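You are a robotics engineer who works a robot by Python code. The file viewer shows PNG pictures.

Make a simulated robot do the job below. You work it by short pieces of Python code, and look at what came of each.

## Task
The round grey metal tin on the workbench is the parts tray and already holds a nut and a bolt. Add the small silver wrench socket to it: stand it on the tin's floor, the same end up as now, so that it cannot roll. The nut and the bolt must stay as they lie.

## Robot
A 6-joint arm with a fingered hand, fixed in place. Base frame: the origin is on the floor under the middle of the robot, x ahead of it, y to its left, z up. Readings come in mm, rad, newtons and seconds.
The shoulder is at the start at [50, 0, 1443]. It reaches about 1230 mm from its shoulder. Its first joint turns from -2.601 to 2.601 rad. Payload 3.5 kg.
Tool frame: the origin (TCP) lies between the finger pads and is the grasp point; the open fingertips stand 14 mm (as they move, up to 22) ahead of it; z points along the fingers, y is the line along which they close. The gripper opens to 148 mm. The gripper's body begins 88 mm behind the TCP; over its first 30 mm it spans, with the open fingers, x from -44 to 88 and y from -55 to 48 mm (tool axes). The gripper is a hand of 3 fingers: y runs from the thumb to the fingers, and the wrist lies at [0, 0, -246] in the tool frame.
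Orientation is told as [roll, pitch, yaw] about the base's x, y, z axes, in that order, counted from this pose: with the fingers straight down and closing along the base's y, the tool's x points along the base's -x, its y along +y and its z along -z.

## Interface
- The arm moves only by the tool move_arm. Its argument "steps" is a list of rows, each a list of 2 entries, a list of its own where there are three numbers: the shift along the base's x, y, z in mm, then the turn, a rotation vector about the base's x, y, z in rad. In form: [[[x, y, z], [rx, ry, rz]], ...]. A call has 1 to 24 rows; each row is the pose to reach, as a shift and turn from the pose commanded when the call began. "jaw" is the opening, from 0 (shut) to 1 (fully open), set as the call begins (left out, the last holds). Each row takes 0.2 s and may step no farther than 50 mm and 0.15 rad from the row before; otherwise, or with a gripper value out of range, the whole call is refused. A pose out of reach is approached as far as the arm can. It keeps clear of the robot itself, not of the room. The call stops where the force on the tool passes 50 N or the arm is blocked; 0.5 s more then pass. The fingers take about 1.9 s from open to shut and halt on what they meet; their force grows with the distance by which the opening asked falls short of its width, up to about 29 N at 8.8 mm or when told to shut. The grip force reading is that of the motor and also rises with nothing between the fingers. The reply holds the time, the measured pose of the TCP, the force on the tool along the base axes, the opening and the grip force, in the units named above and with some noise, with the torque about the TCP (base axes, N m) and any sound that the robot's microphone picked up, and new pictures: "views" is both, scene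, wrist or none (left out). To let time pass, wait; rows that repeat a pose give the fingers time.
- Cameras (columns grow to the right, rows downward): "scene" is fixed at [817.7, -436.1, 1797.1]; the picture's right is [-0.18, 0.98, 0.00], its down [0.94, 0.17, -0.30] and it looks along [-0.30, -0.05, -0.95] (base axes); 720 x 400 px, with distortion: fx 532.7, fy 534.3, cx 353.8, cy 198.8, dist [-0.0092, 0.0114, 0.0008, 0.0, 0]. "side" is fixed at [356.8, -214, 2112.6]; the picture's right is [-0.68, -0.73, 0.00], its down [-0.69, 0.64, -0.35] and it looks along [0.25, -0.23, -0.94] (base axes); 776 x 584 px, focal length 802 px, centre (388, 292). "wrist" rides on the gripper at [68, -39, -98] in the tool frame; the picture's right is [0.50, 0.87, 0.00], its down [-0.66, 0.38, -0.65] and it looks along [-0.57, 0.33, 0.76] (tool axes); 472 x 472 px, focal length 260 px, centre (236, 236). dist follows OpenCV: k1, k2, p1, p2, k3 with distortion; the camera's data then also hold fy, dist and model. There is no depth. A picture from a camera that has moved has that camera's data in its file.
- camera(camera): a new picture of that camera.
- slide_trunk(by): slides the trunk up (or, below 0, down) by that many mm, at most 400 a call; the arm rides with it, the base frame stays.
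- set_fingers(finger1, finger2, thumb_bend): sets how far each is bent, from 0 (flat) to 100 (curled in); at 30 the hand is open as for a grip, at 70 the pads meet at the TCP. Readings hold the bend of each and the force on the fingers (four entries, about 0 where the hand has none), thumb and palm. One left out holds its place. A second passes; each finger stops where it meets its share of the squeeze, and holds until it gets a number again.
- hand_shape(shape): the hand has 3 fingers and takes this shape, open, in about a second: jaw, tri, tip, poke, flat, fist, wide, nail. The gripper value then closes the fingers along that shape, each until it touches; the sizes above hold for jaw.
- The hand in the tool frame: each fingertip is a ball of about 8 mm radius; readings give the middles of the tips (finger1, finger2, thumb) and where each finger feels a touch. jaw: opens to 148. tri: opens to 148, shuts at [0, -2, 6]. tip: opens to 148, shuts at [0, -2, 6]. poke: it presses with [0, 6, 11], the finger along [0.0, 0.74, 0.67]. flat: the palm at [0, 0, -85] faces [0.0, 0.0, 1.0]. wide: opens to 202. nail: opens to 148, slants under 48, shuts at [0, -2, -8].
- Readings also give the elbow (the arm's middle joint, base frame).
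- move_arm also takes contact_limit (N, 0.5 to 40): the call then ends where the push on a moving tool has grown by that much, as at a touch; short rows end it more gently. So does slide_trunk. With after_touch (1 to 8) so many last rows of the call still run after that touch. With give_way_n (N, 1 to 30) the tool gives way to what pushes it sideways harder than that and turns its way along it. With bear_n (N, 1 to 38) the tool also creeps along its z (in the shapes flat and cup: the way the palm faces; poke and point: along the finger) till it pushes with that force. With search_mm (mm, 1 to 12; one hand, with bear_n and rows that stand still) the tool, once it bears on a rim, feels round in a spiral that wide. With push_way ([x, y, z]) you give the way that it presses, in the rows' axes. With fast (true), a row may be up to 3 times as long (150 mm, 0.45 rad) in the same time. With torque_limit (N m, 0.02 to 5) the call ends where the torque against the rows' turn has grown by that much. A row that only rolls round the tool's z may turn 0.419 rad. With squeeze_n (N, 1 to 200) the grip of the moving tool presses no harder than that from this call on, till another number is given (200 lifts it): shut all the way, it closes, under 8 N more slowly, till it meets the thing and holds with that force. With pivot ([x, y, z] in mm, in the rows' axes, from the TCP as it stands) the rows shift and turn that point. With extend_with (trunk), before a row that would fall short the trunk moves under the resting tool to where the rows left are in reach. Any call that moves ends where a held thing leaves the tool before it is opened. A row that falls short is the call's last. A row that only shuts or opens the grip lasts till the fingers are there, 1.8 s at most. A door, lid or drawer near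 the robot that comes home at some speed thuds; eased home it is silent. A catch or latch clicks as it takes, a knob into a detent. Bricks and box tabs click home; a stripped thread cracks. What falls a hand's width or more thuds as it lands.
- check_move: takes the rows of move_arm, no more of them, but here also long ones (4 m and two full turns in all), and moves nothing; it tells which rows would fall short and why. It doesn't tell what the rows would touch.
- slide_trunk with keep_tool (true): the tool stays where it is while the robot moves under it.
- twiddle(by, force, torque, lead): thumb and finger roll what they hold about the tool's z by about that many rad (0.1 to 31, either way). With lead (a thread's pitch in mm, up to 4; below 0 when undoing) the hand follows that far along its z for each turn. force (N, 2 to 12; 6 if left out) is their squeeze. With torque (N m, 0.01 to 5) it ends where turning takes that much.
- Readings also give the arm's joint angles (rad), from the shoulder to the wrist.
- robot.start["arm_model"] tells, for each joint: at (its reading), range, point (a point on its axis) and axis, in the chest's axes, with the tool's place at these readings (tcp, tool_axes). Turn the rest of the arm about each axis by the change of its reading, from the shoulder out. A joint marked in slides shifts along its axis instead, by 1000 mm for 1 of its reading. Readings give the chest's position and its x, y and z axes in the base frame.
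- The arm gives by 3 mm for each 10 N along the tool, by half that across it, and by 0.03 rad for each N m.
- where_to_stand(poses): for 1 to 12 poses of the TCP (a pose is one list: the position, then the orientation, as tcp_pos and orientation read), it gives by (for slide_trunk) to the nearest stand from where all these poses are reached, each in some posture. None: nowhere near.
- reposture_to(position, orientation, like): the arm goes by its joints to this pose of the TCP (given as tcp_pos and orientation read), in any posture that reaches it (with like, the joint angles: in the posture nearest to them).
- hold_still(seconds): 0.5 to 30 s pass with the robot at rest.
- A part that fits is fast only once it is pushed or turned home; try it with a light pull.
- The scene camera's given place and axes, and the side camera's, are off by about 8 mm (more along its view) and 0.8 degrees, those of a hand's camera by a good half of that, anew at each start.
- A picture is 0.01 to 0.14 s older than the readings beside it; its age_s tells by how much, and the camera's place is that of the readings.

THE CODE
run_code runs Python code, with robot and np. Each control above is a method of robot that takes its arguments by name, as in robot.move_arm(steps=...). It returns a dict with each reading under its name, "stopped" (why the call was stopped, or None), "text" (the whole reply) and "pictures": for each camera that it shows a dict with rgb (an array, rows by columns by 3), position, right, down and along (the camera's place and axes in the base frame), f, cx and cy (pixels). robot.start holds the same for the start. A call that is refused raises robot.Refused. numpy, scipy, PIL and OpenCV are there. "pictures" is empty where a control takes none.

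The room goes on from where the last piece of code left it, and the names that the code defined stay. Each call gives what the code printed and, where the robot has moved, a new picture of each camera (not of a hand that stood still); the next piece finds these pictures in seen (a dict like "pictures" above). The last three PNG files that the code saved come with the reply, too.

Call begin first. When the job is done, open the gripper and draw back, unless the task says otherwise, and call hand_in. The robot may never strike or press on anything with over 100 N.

Request:
begin()

```text
The code runs in /workdir/runs/start0.
time: 0.0
tcp_pos: [506.9, -387.3, 1197.1]
orientation: [-0.002, 0.0, -0.001]
force: [-0.2, 0.6, -0.7]
wrist_torque: [0.01, 0.0, 0.0]
opening: 147.9
grasp_force: 0.1
shape: jaw
bend: [30.0, 30.0, 30.0]
finger forces: [0.0, 0.1, 0.1, 0.0, 0.0, 0.1]
fingertips: [[70.5, 41.0, 5.5], [-70.8, 42.0, 5.4], [-0.4, -81.8, 5.7]]
joint angles: [0.705, 0.0, 0.079, 0.079, 0.0, -1.571, -2.276]
elbow: [430.7, -324.1, 1443.8]
trunk travel left (down, up): [-958.0, 12.0]
chest position: [-0.6, -0.8, 1443.1]
chest axes: [[1.0, -0.0002, 0.0], [0.0002, 1.0, 0.0], [0.0, 0.0, 1.0]]
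at 0 s; pictures: scene, wrist, side
```

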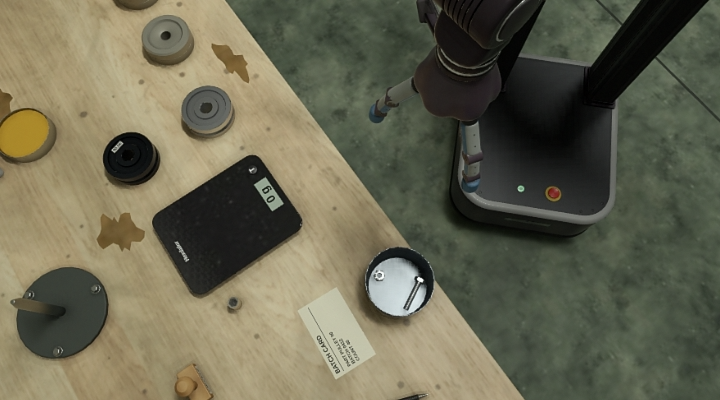

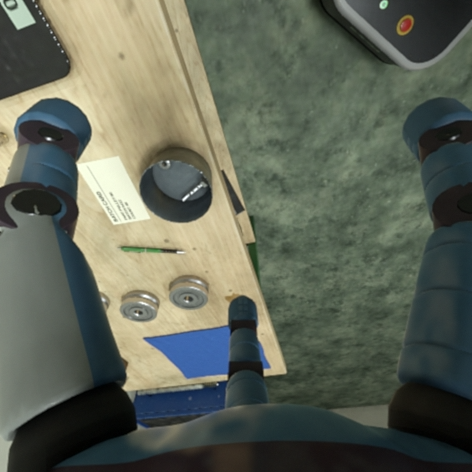

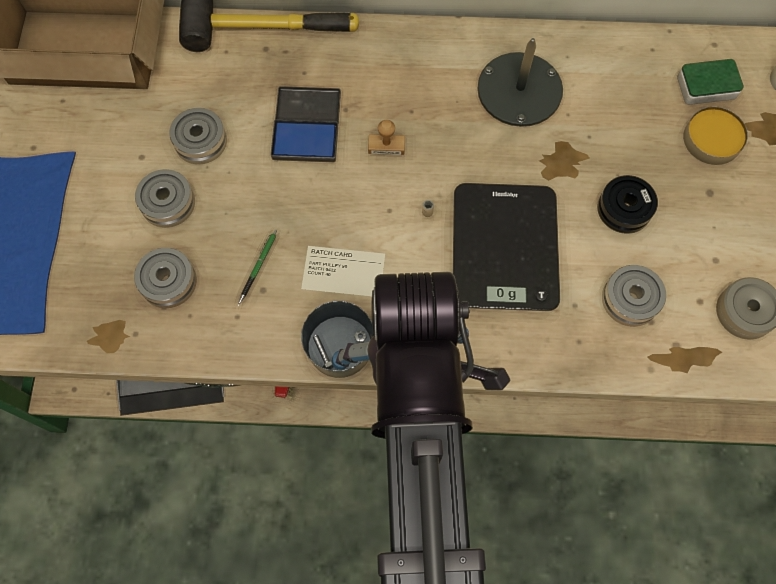

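```python
import numpy as np, cv2
from PIL import Image
S=robot.start
print(S.keys())
for k,p in S['pictures'].items():
    print(k,{a:b for a,b in p.items() if a!='rgb'})
print(S['arm_model'])
def crop(p,x0,y0,x1,y1,s,name):
    im=Image.fromarray(np.asarray(p['rgb']).astype(np.uint8)).crop((x0,y0,x1,y1)).resize(((x1-x0)*s,(y1-y0)*s),Image.BICUBIC); im.save(name)
P=S['pictures']
crop(P['scene'],200,230,450,340,5,'a.png')
crop(P['side'],290,180,460,390,5,'b.png')
```

```text
dict_keys(['stopped', 'text', 'time', 'tcp_pos', 'orientation', 'force', 'wrist_torque', 'opening', 'grasp_force', 'shape', 'bend', 'finger forces', 'fingertips', 'joint angles', 'elbow', 'trunk travel left (down, up)', 'chest position', 'chest axes', 'pictures', 'arm_model'])
scene {'position': array([ 817.7, -436.1, 1797.1]), 'right': array([-0.1792,  0.9838,  0.    ]), 'down': array([ 0.9374,  0.1708, -0.3035]), 'along': array([-0.2986, -0.0544, -0.9528]), 'f': 532.7, 'cx': 353.8, 'cy': 198.8, 'fy': 534.3, 'dist': array([-0.0092,  0.0114,  0.0008,  0.    ,  0.    ]), 'model': 'radial', 'age_s': 0.074}
wrist {'position': array([ 438. , -427.8, 1293.6]), 'right': array([-0.5006,  0.8657,  0.0021]), 'down': array([0.656 , 0.3778, 0.6534]), 'along': array([ 0.5648,  0.3284, -0.7571]), 'f': 259.8, 'cx': 236.0, 'cy': 236.0, 'age_s': 0.036}
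side {'position': array([ 356.8, -214. , 2112.6]), 'right': array([-0.6799, -0.7333,  0.    ]), 'down': array([-0.6882,  0.6381, -0.3454]), 'along': array([ 0.2532, -0.2348, -0.9385]), 'f': 802.3, 'cx': 388.0, 'cy': 292.0, 'age_s': 0.092}
{'at': [0.70441, 0.0, 0.07924, 0.07924, 0.0, -1.5708, -2.27504], 'range': [[-2.56563, 2.56563], [0.0, 0.0], [0.0, 0.27925], [0.0, 0.27925], [-2.86234, 2.86234], [-2.00713, 2.00713], [-3.00197, 3.00197]], 'point': [[50.1, 0.0, -109.9], [50.1, 0.0, 0.1], [354.3, -258.6, 0.1], [430.0, -322.9, 0.1], [430.0, -322.9, 0.1], [506.2, -387.6, 0.1], [506.2, -387.6, -64.9]], 'axis': [[0.0, 0.0, -1.0], [0.0, 0.0, 0.0], [0.762, -0.6476, 0.0], [0.762, -0.6476, 0.0], [0.762, -0.6476, 0.0], [-0.6476, -0.762, 0.0001], [-0.0001, 0.0, -1.0]], 'slides': [False, False, True, True, False, False, False], 'tcp': [506.1, -387.6, -245.6], 'tool_axes': [[-1.0, 0.0002, 0.0001], [0.0002, 1.0, 0.0], [-0.0001, 0.0, -1.0]]}
at 0 s; pictures: a.png, b.png
```

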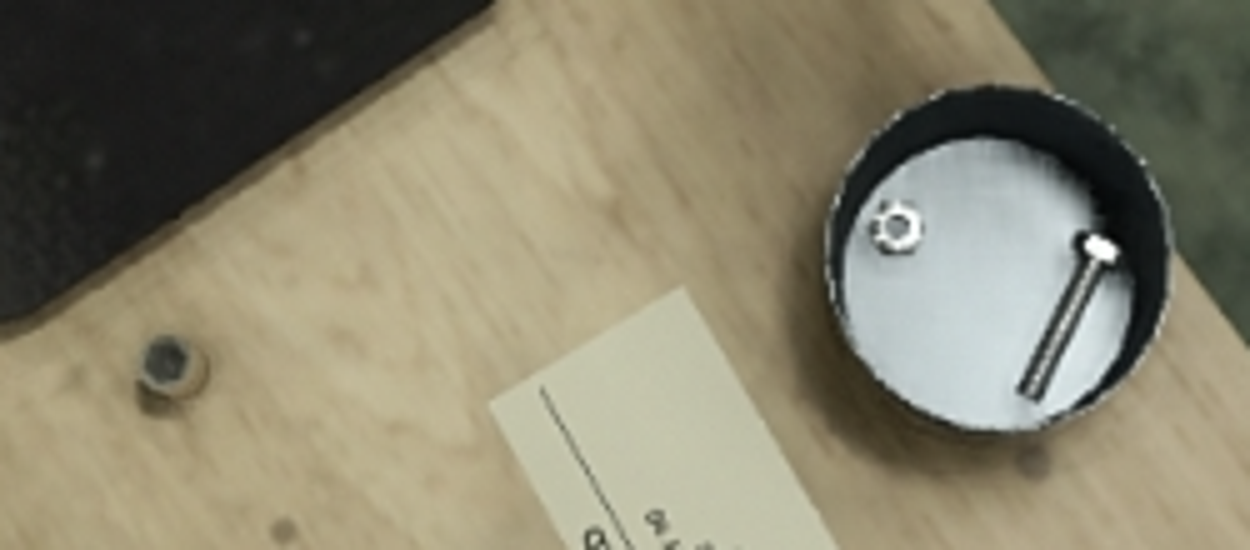

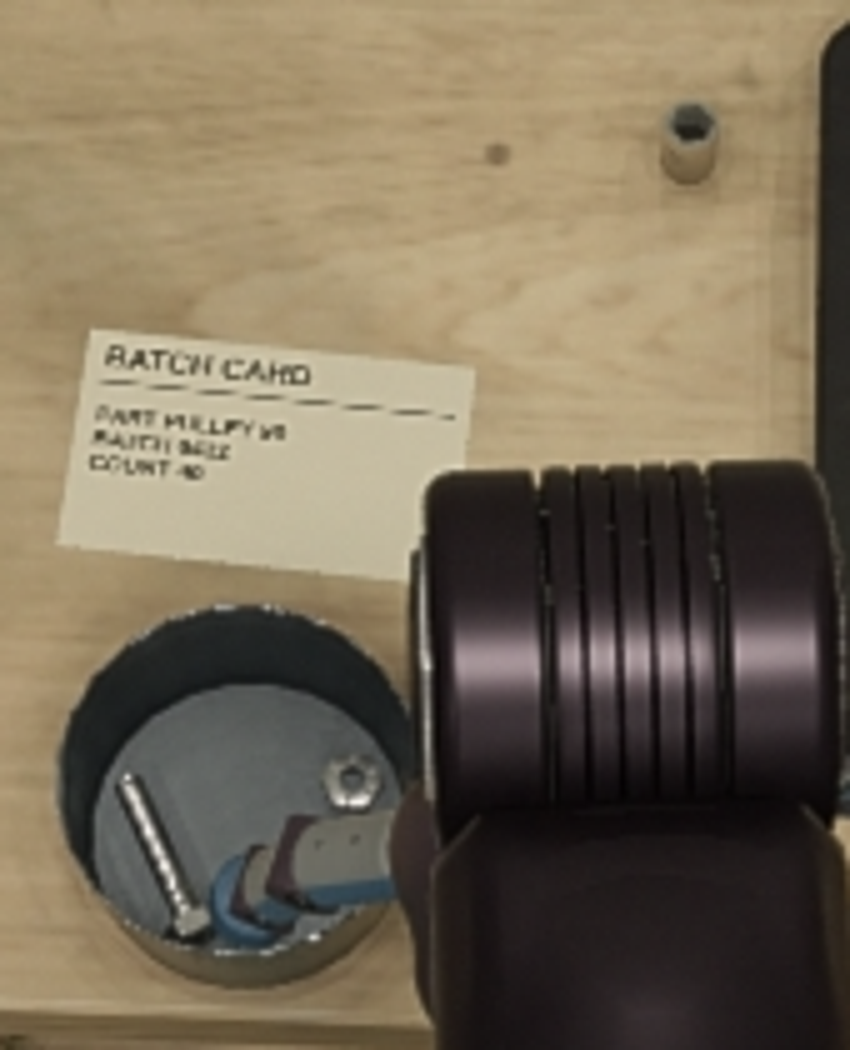

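```python
def ray(p,u,v):
    fx=p['f']; fy=p.get('fy',fx)
    if 'dist' in p:
        K=np.array([[fx,0,p['cx']],[0,fy,p['cy']],[0,0,1.]])
        x,y=cv2.undistortPoints(np.array([[[u,v]]],float),K,np.array(p['dist'],float))[0,0]
    else: x,y=(u-p['cx'])/fx,(v-p['cy'])/fy
    d=np.array(p['along'])+x*np.array(p['right'])+y*np.array(p['down'])
    return np.array(p['position'],float),d/np.linalg.norm(d)
def proj(p,X):
    d=np.array(X,float)-p['position']
    z=d@p['along']; x=d@p['right']/z; y=d@p['down']/z
    if 'dist' in p:
        k1,k2,p1,p2,k3=p['dist']; r=x*x+y*y; s=1+k1*r+k2*r*r
        x,y=x*s+2*p1*x*y+p2*(r+2*x*x), y*s+p1*(r+2*y*y)+2*p2*x*y
    return np.array([p['cx']+p['f']*x,p['cy']+p.get('fy',p['f'])*y])
def tri(obs):
    A=np.zeros((3,3));b=np.zeros(3);R=[]
    for p,u,v in obs:
        o,d=ray(p,u,v);M=np.eye(3)-np.outer(d,d);A+=M;b+=M@o;R.append((o,M))
    X=np.linalg.solve(A,b)
    return X.round(1),[round(np.linalg.norm(M@(X-o)),1) for o,M in R]
def onz(p,u,v,z):
    o,d=ray(p,u,v);return o+d*(z-o[2])/d[2]
sc=lambda x,y:(P['scene'],200+x/5-.5,230+y/5-.5)
sd=lambda x,y:(P['side'],290+x/5-.5,180+y/5-.5)
print('socket top',tri([sc(165,360),sd(690,123)]))
print('nut',tri([sc(897,227),sd(352,780),(P['wrist'],167,163)]),tri([sc(897,227),sd(352,780)]))
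print('bolt tip',tri([sc(1030,395),sd(127,778)]))
print('bolt head',tri([sc(1100,248),sd(190,922)]))
print('card',tri([sc(490,402),sd(475,368)]), tri([(P['scene'],338,379),sd(92,329)]),tri([(P['scene'],375,354),sd(58,543)]))
print('card w',tri([(P['scene'],338,379),sd(92,329),(P['wrist'],110,228)]))
print('rim',tri([sc(998,259),sd(243,778)]))
```

```text
socket top (array([ 748.1, -656. ,  923.8]), [np.float64(7.8), np.float64(7.8)])
nut (array([ 659.4, -429.4,  894.7]), [np.float64(8.1), np.float64(6.8), np.float64(3.8)]) (array([ 660.4, -427.4,  910.4]), [np.float64(6.4), np.float64(6.4)])
bolt tip (array([ 707.6, -375.6,  916. ]), [np.float64(6.3), np.float64(6.3)])
bolt head (array([ 657.6, -359.6,  921.3]), [np.float64(5.3), np.float64(5.3)])
card (array([ 739.9, -551.7,  901. ]), [np.float64(7.7), np.float64(7.7)]) (array([ 832.8, -465.8,  912.3]), [np.float64(8.9), np.float64(8.9)]) (array([ 785.9, -412.5,  904.1]), [np.float64(6.7), np.float64(6.7)])
card w (array([ 834.1, -471.1,  903.1]), [np.float64(13.3), np.float64(4.9), np.float64(8.5)])
rim (array([ 672.3, -395.3,  955.4]), [np.float64(6.7), np.float64(6.7)])
at 0 s; pictures: none, as the robot has not moved
```

```python
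print(robot.where_to_stand(poses=[[748,-656,920,0,0,0],[672,-395,920,0,0,0]]))
print(robot.check_move(steps=[[[240,-268,0],[0,0,0]],[[240,-268,-20],[0,0,0]],[[240,-268,-50],[0,0,0]],[[240,-268,-100],[0,0,0]],[[240,-268,-270],[0,0,0]]])['text'])
r=robot.hand_shape(shape='tip');print(r['text'])
for j in (0.5,0.3,0.2,0.12):
    r=robot.move_arm(steps=[[[0,0,0],[0,0,0]]]*3,jaw=j);print(j,r['opening'],r['fingertips'],r['bend'])
```

```text
{'stopped': None, 'text': 'by: None', 'by': None, 'pictures': {}}
would fall short: row 2, 3, 4, 5 (row 2: the arm is stretched; short by 21.0 mm and 0.0 rad; no clear posture reaches the last pose from here; with extend_with the robot looks for a place from which the rows are in reach)
fingertips at the last pose, as now bent (base frame): [[675.0, -615.0, 921.0], [817.0, -615.0, 921.0], [746.0, -738.0, 921.0]]
time: 0.9
tcp_pos: [507.1, -387.1, 1197.1]
orientation: [-0.002, 0.0, -0.001]
force: [0.4, 0.5, -0.3]
wrist_torque: [0.0, 0.02, 0.01]
opening: 147.9
grasp_force: 0.1
shape: tip
bend: [30.0, 30.0, 30.0]
finger forces: [0.0, 0.1, 0.1, 0.1, 0.0, 0.1]
fingertips: [[70.5, 41.0, 5.5], [-70.8, 42.0, 5.4], [-0.4, -81.8, 5.7]]
joint angles: [0.705, 0.0, 0.079, 0.079, 0.0, -1.571, -2.276]
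elbow: [430.7, -324.1, 1443.8]
trunk travel left (down, up): [-958.0, 12.0]
chest position: [-0.6, -0.8, 1443.1]
chest axes: [[1.0, 0.0001, 0.0], [-0.0001, 1.0, 0.0], [0.0, 0.0, 1.0]]
0.5 73.8 [[39.2, 21.5, 6.2], [-38.9, 22.0, 6.3], [-0.1, -45.5, 6.2]] [50.0, 50.0, 50.0]
0.3 44.4 [[26.8, 15.1, 5.6], [-25.5, 14.4, 5.6], [-0.2, -29.6, 5.3]] [58.0, 59.0, 58.0]
0.2 29.8 [[18.5, 11.2, 5.5], [-19.2, 11.1, 4.6], [0.1, -22.9, 6.0]] [63.0, 63.0, 62.0]
0.12 18.7 [[13.1, 7.6, 5.0], [-11.7, 7.1, 5.0], [0.5, -16.6, 4.3]] [67.0, 67.0, 65.0]
at 7 s; pictures: scene, wrist, side
```

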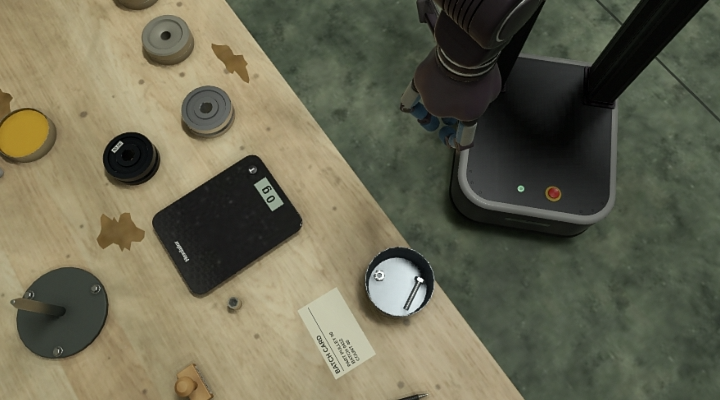

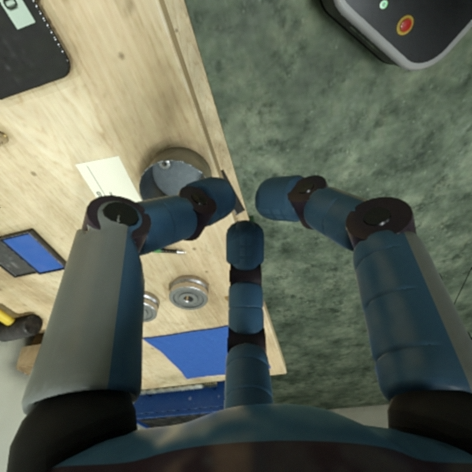

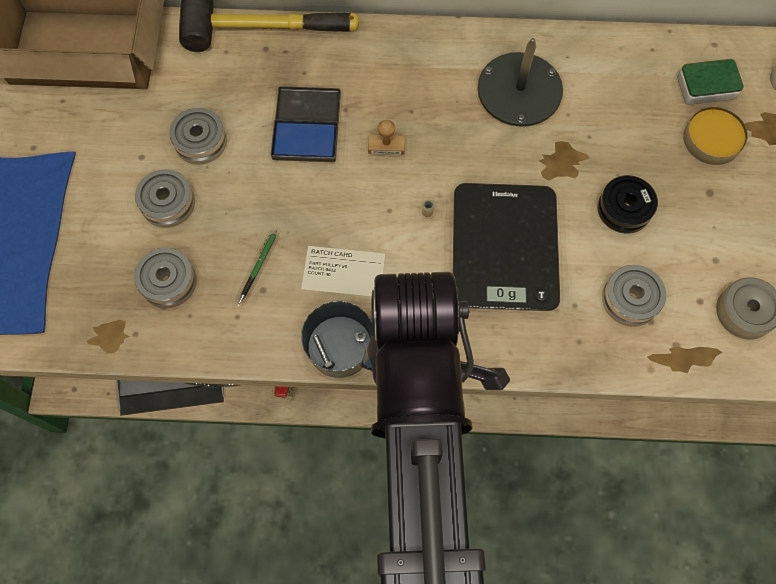

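```python
from scipy.spatial.transform import Rotation as Rot
R0=np.diag([-1.,1,-1])
def toolR(r): return Rot.from_euler('xyz',r['orientation']).as_matrix()@R0
def toolcam(r,p):
    R=toolR(r);q=dict(p)
    q['position']=R.T@(p['position']-np.array(r['tcp_pos']))
    for k in('right','down','along'): q[k]=R.T@p[k]
    return q
W=toolcam(r,seen['wrist']);print({k:v for k,v in W.items() if k!='rgb'})
def onplane(p,u,v,n,c):
    o,d=ray(p,u,v);n=np.array(n,float);return (o+d*(c-o@n)/(d@n)).round(1)
for t in r['fingertips']: print(proj(W,t))
for uv in [(115,212),(196,198),(215,195),(85,205),(85,225),(25,400),(135,400),(130,195),(185,182)]:
    print(uv,onplane(W,*uv,[1,0,0],0),onplane(W,*uv,[1,0,0],9))
crop(seen['wrist'],0,120,472,472,3,'a.png')
crop(seen['scene'],380,20,520,170,6,'b.png')
for z in (1197,1000,920):
  print(robot.where_to_stand(poses=[[748,-656,z,0,0,0]]),robot.where_to_stand(poses=[[672,-395,z,0,0,0]]))
```

```text
{'position': array([ 68.85946556, -40.76179847, -96.41866929]), 'right': array([ 0.50166535,  0.86509264, -0.00393019]), 'down': array([-0.65562177,  0.37724825, -0.6541558 ]), 'along': array([-0.56437112,  0.33067808,  0.75644016]), 'f': 259.8, 'cx': 236.0, 'cy': 236.0, 'age_s': 0.045}
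[264.17343681 211.85220138]
[237.11518522 244.52520266]
[206.82117076 210.70358918]
(115, 212) [  0.  -50.8 -20. ] [  9.  -49.5 -30. ]
(196, 198) [  0.  -22.8  11.2] [  9.  -25.2  -2.9]
(215, 195) [  0.  -13.1  21.7] [  9.  -16.7   6.2]
(85, 205) [  0.  -60.  -22.3] [  9.  -57.5 -32. ]
(85, 225) [  0.  -56.4 -31. ] [  9.  -54.4 -39.6]
(25, 400) [ -0.  -47.4 -79.2] [  9.  -46.5 -81.4]
(135, 400) [  0.  -27.1 -76.2] [  9.  -28.9 -78.8]
(130, 195) [  0.  -49.2  -7.3] [  9.  -48.1 -19. ]
(185, 182) [  0.  -30.   20.4] [  9.  -31.4   5.1]
{'stopped': None, 'text': 'by: None', 'by': None, 'pictures': {}} {'stopped': None, 'text': 'by: 0.0', 'by': 0.0, 'pictures': {}}
{'stopped': None, 'text': 'by: None', 'by': None, 'pictures': {}} {'stopped': None, 'text': 'by: None', 'by': None, 'pictures': {}}
{'stopped': None, 'text': 'by: None', 'by': None, 'pictures': {}} {'stopped': None, 'text': 'by: None', 'by': None, 'pictures': {}}
at 7 s; pictures: scene, wrist, side, a.png, b.png
```

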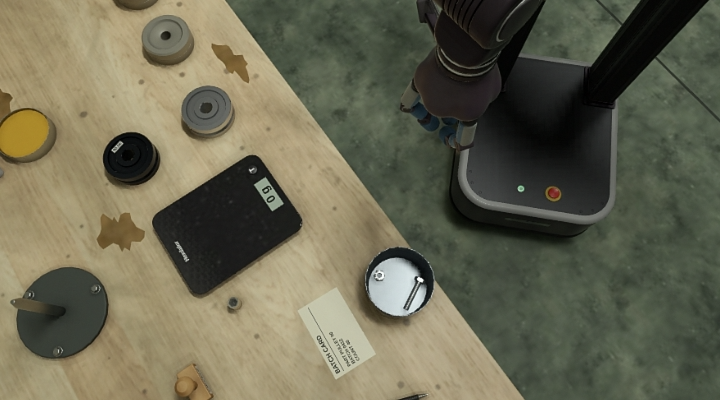

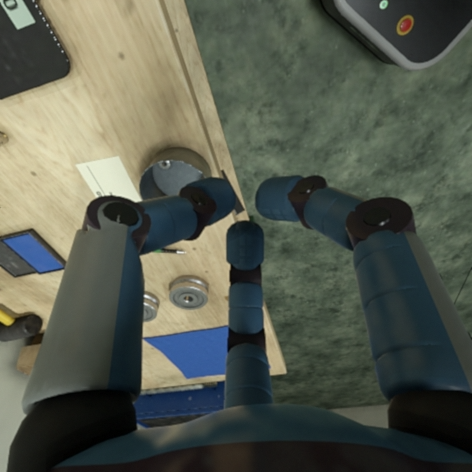

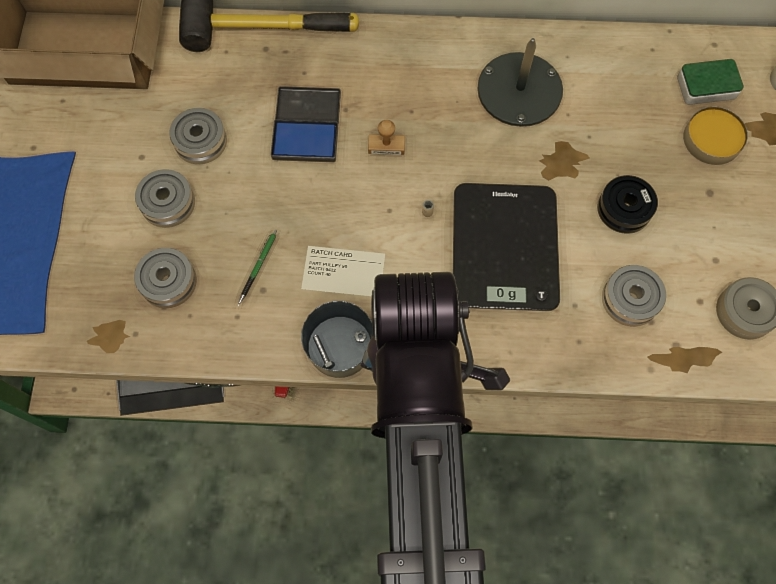

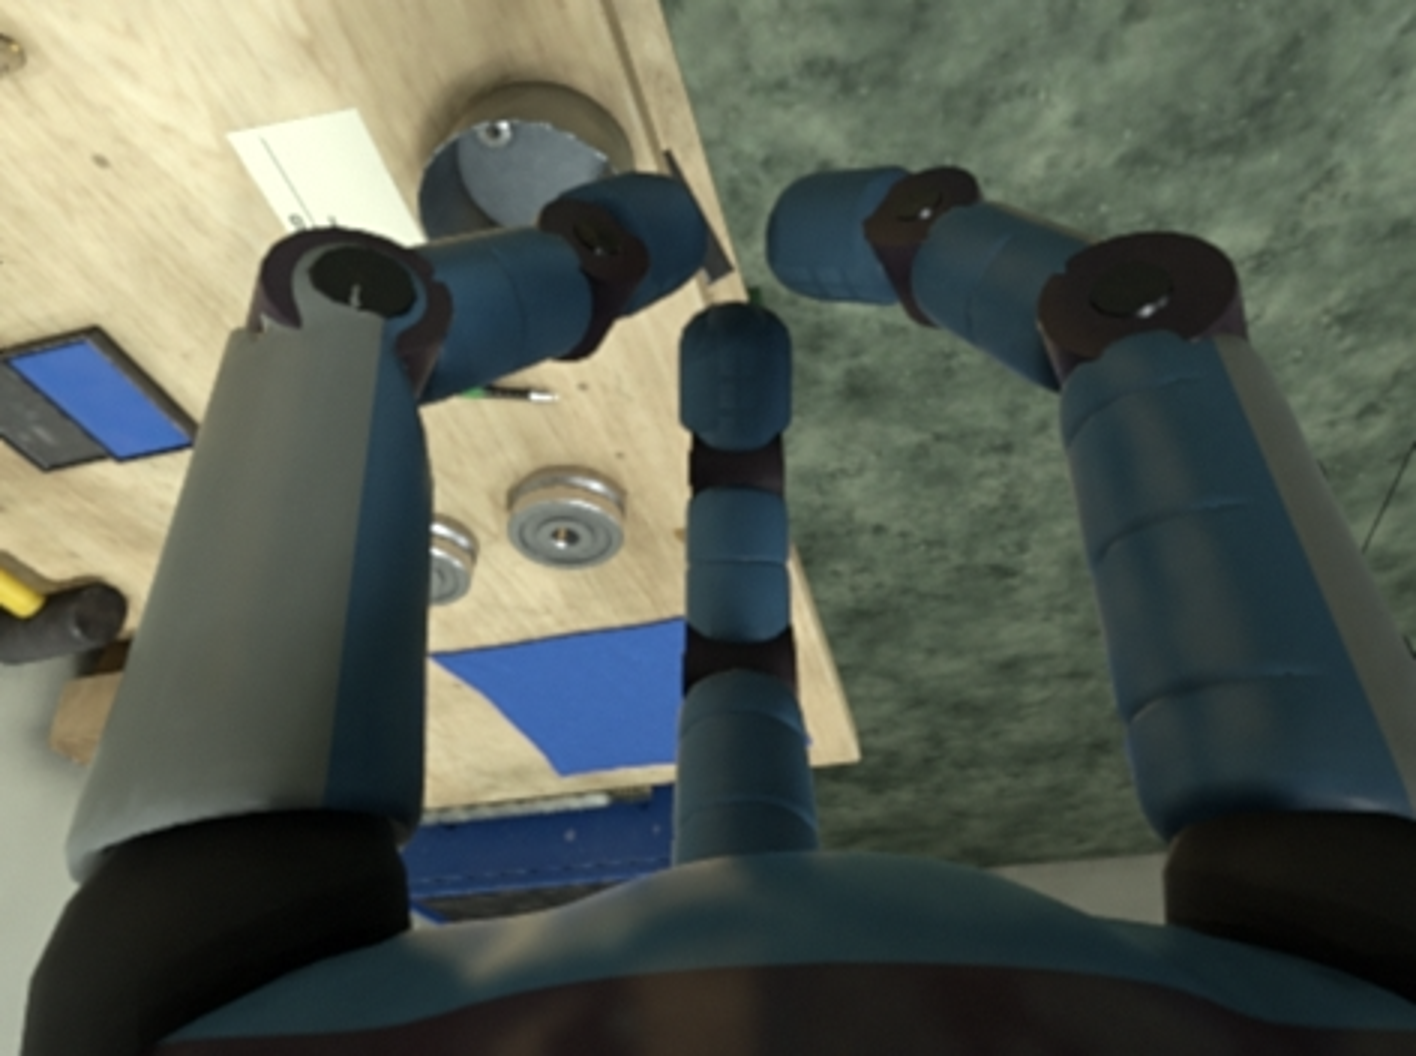

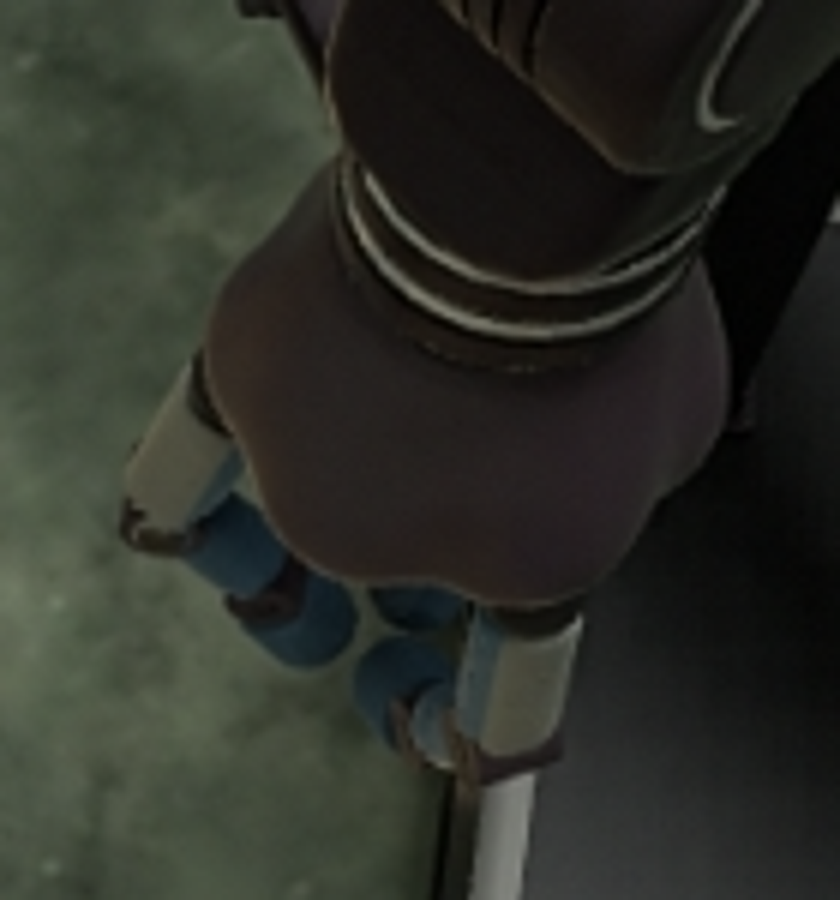

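```python
cur=r
def pos(r): return np.array(r['tcp_pos'],float)
def mv(d=(0,0,0),rot=(0,0,0),step=30,rstep=0.12,hold=0,**kw):
    global cur
    d=np.array(d,float);rot=np.array(rot,float)
    n=max(1,int(np.ceil(max(np.linalg.norm(d)/step,np.linalg.norm(rot)/rstep))))
    rows=[[list(d*(i+1)/n),list(rot*(i+1)/n)] for i in range(n)]+[[list(d),list(rot)]]*hold
    cur=robot.move_arm(steps=rows,**kw)
    print('mv',cur['stopped'],cur['tcp_pos'],cur['orientation'],'F',cur['force'],'open',cur['opening'])
    return cur
def trunk(by,**kw):
    global cur
    cur=robot.slide_trunk(by=by,**kw)
    print('trunk',cur['stopped'],cur['tcp_pos'],cur['orientation'],'F',cur['force'])
    return cur
shots={}
def shot(name,cam='wrist'):
    h=robot.hold_still(seconds=0.5)
    c=robot.camera(camera=cam);p=c['pictures'][cam];p['r']=h;shots[name]=p
    return p
mv(jaw=1.0,hold=3)
mv((130,-20,0))
trunk(-120)
shot('t1')
print(cur['text'])
```

```text
mv None [507.0, -387.2, 1197.1] [-0.002, 0.0, -0.001] F [0.6, 0.1, 1.3] open 147.8
mv None [636.3, -406.0, 1198.7] [-0.002, 0.0, -0.001] F [0.4, 0.8, -0.2] open 147.8
trunk None [635.8, -406.7, 1076.2] [-0.002, 0.0, -0.001] F [-0.4, -0.2, -0.3]
time: 12.8
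tcp_pos: [635.8, -406.7, 1076.2]
orientation: [-0.002, 0.0, -0.001]
force: [-0.4, -0.2, -0.3]
wrist_torque: [-0.02, -0.03, -0.02]
opening: 147.8
grasp_force: 0.1
shape: tip
bend: [30.0, 30.0, 30.0]
finger forces: [0.0, 0.0, 0.0, 0.1, 0.0, 0.0]
fingertips: [[70.6, 40.6, 5.7], [-70.9, 40.9, 6.2], [0.0, -81.6, 6.2]]
joint angles: [0.607, 0.0, 0.136, 0.136, 0.0, -1.571, -2.176]
elbow: [552.9, -351.2, 1320.8]
trunk travel left (down, up): [-838.0, 132.0]
chest position: [-0.2, -0.9, 1322.0]
chest axes: [[1.0, 0.0, 0.0], [0.0, 1.0, 0.0], [0.0, 0.0, 1.0]]
at 13 s; pictures: scene, wrist, side
```

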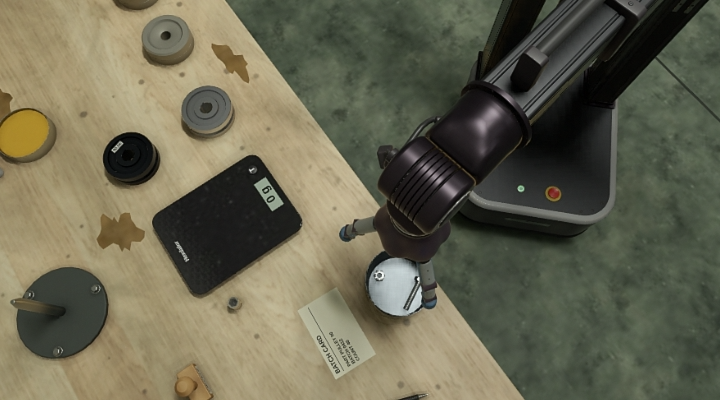

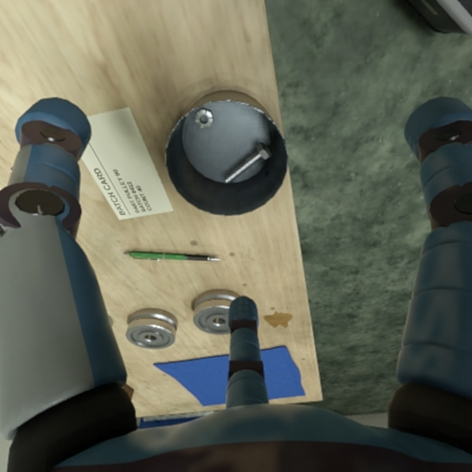

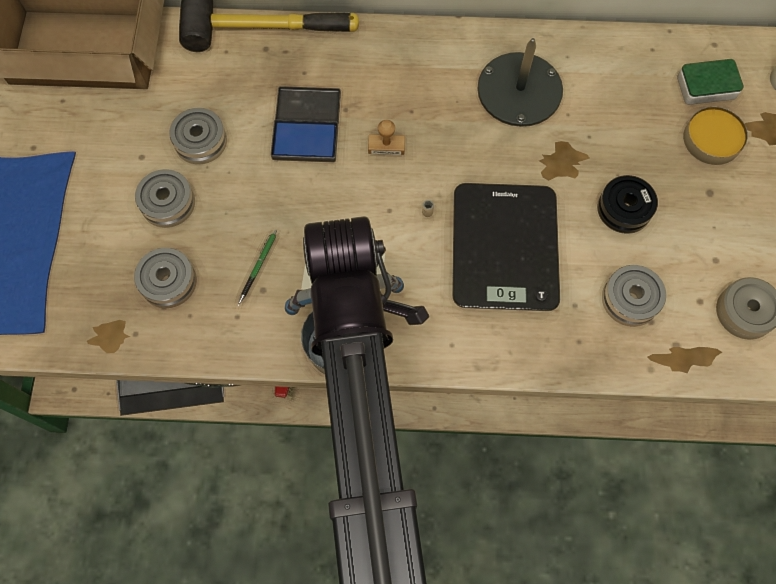

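```python
mv((36,8,0))
trunk(-60)
shot('t2')
mv(rot=(0,0,-1.57),rstep=0.14);shot('t3')
mv(rot=(0,0,-1.57),rstep=0.14);shot('t4')
mv(rot=(0,0,-1.2),rstep=0.14);shot('t5')
def sheet(names,fn,s=2):
    ims=[cv2.resize(np.asarray(shots[n]['rgb']),None,fx=s,fy=s,interpolation=cv2.INTER_CUBIC) for n in names]
    Image.fromarray(np.hstack(ims)).save(fn)
sheet(['t2','t3'],'a.png');sheet(['t4','t5'],'b.png')
print(cur['joint angles'])
```

```text
mv None [672.9, -399.7, 1078.3] [-0.002, 0.002, -0.001] F [-0.1, 0.1, -0.3] open 147.8
trunk None [672.5, -399.0, 1016.4] [-0.002, 0.0, -0.001] F [-0.3, 0.4, -0.7]
mv None [672.6, -399.1, 1016.8] [0.0, -0.002, -1.573] F [1.1, 0.4, 0.1] open 147.8
mv None [672.9, -398.9, 1016.8] [-0.004, -0.001, 3.14] F [-0.2, -0.4, 0.2] open 147.8
mv None [672.4, -399.3, 1016.8] [0.001, -0.003, 1.942] F [-0.1, -0.2, 0.3] open 147.8
[0.571, 0.0, 0.15, 0.15, 0.0, -1.573, 2.199]
at 25 s; pictures: scene, wrist, side, a.png, b.png
```

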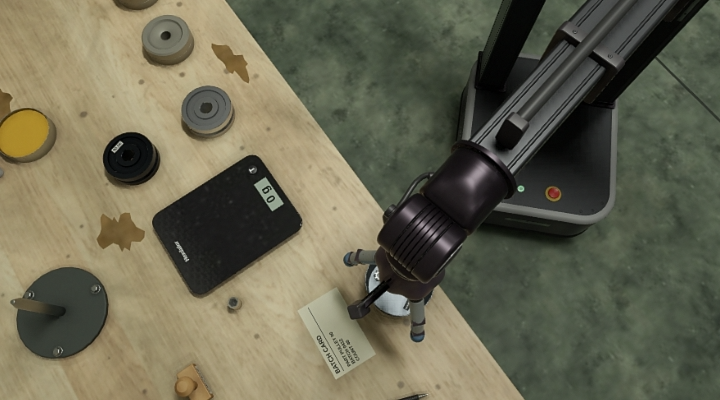

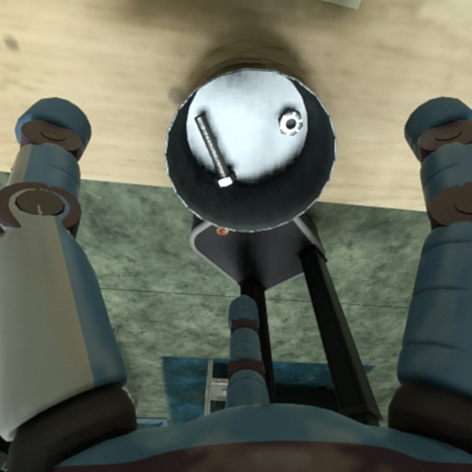

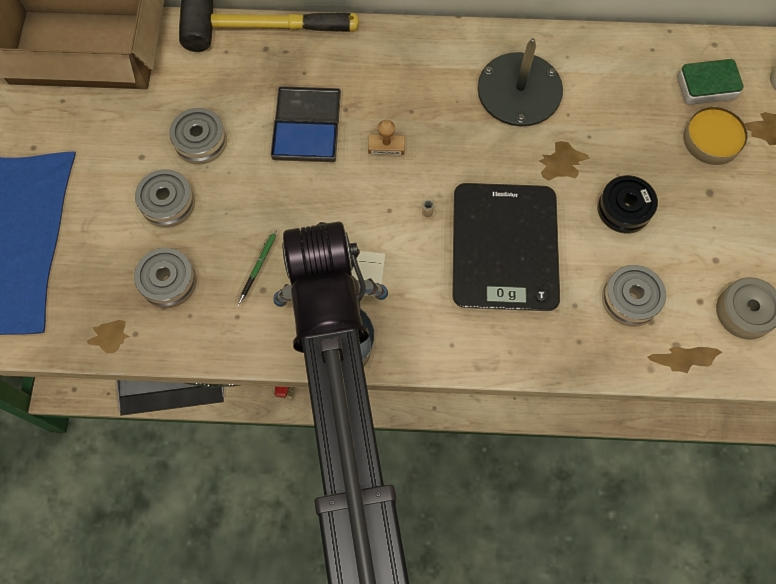

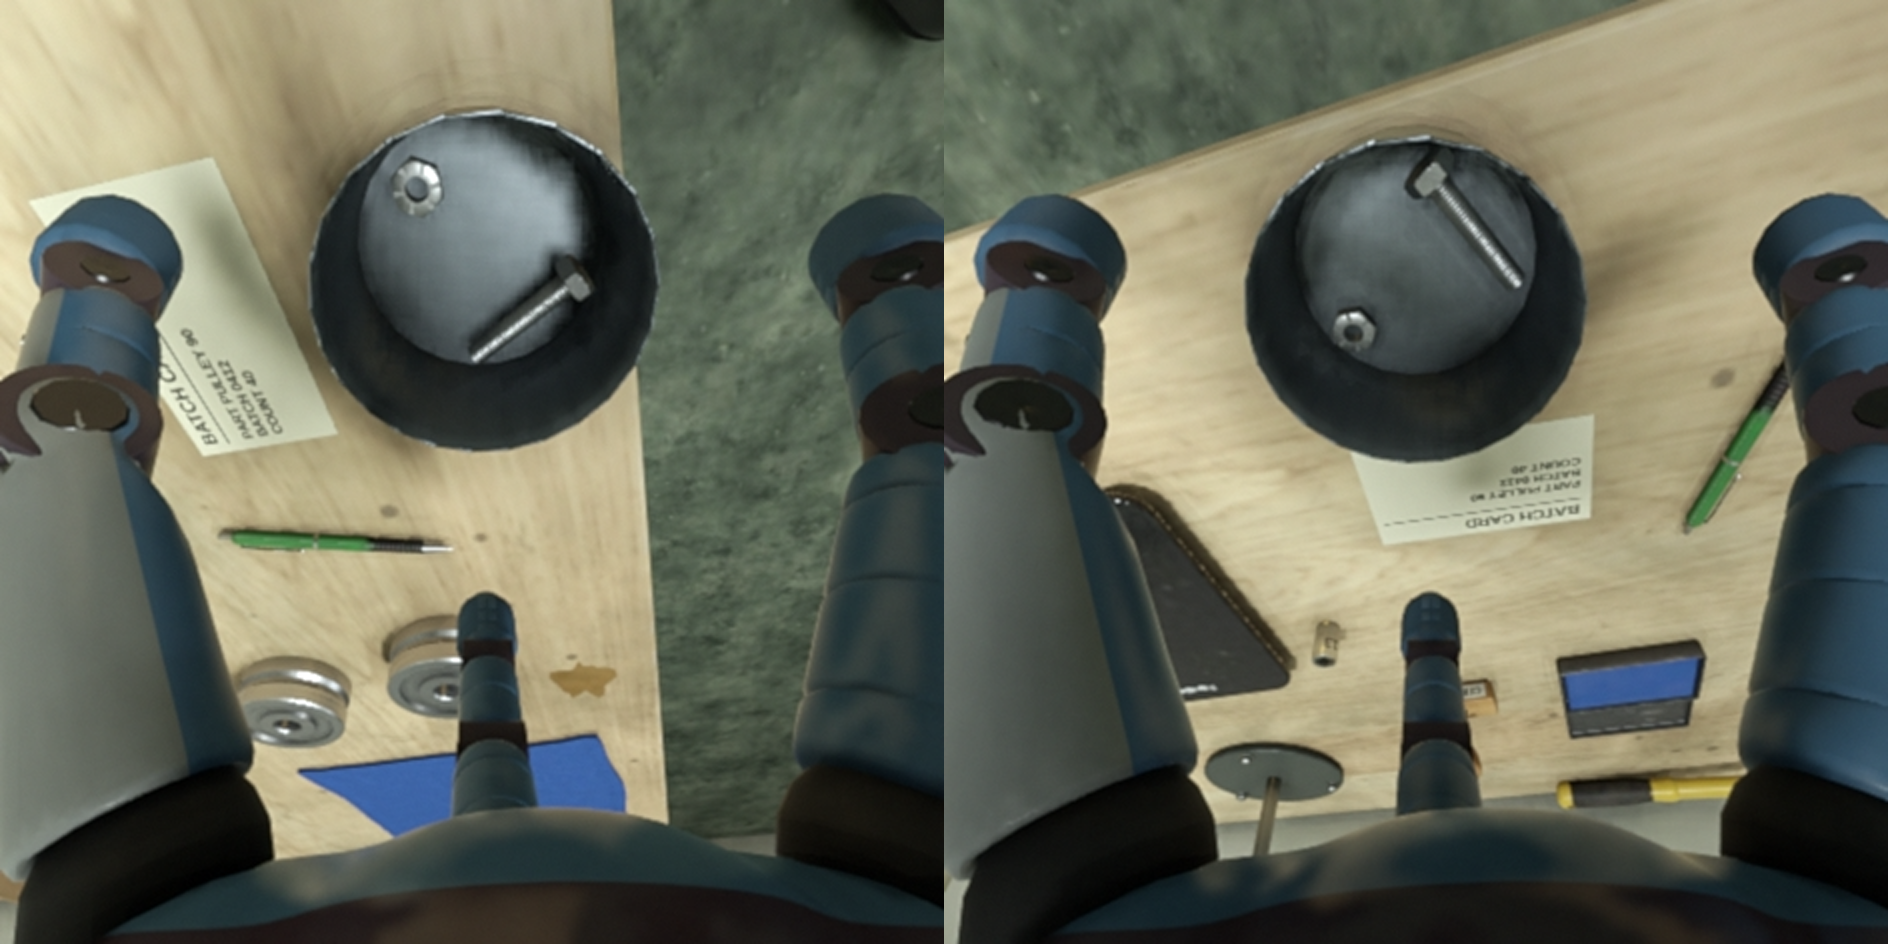

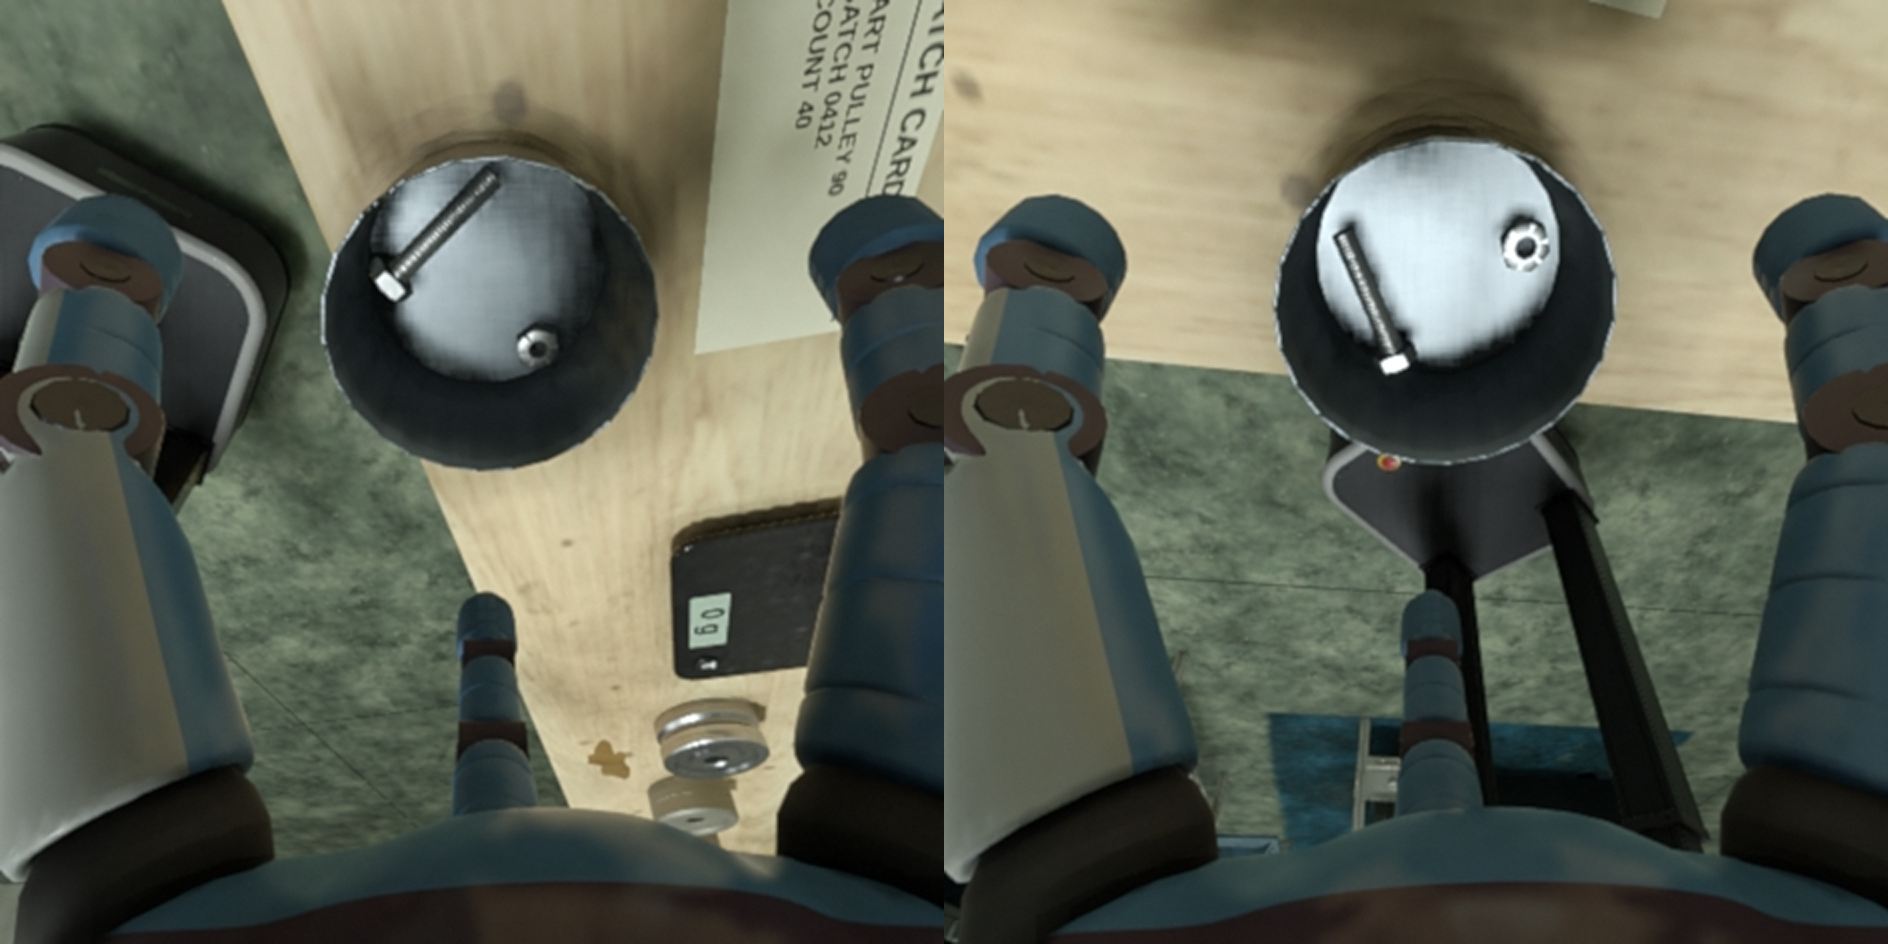

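```python
print('spindle',tri([(P['scene'],14,301),(P['side'],532,41)]),onz(P['scene'],62,313,905))
print('stamp',tri([(P['scene'],186,387),(P['side'],387,128)]))
print('scale corners',[onz(P['side'],u,v,920).round() for u,v in[(455,184),(452,308),(556,186)]],[onz(P['scene'],u,v,920).round() for u,v in[(194,297),(303,225),(150,217)]])
mv((65,-245,0))
shot('s1')
mv(rot=(0,0,1.2),rstep=0.14);shot('s2')
mv(rot=(0,0,1.57),rstep=0.14);shot('s3')
mv(rot=(0,0,1.57),rstep=0.14);shot('s4')
sheet(['s1','s2'],'a.png');sheet(['s3','s4'],'b.png')
print(cur['joint angles'])
```

```text
spindle (array([ 813.2, -950.4, 1015.3]), [np.float64(9.6), np.float64(9.6)]) [ 817.78791243 -924.88017664  905.        ]
stamp (array([ 884.2, -687.7,  958.1]), [np.float64(10.8), np.float64(10.8)])
scale corners [array([ 743., -725.,  920.]), array([ 590., -568.,  920.]), array([ 626., -845.,  920.])] [array([ 755., -713.,  920.]), array([ 604., -563.,  920.]), array([ 637., -823.,  920.])]
mv None [734.7, -646.1, 1017.0] [0.001, -0.003, 1.945] F [-0.3, 0.0, -0.2] open 147.8
mv None [738.1, -643.7, 1017.3] [0.003, 0.0, 3.142] F [-0.1, -0.7, 0.0] open 147.8
mv None [735.8, -644.9, 1017.7] [-0.002, 0.001, -1.567] F [0.5, 0.2, -0.6] open 147.8
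mv None [736.5, -645.0, 1017.7] [0.0, 0.002, -0.004] F [0.5, 0.7, -0.5] open 147.8
[0.752, 0.0, 0.251, 0.251, 0.0, -1.573, -2.321]
at 38 s; pictures: scene, wrist, side, a.png, b.png
```

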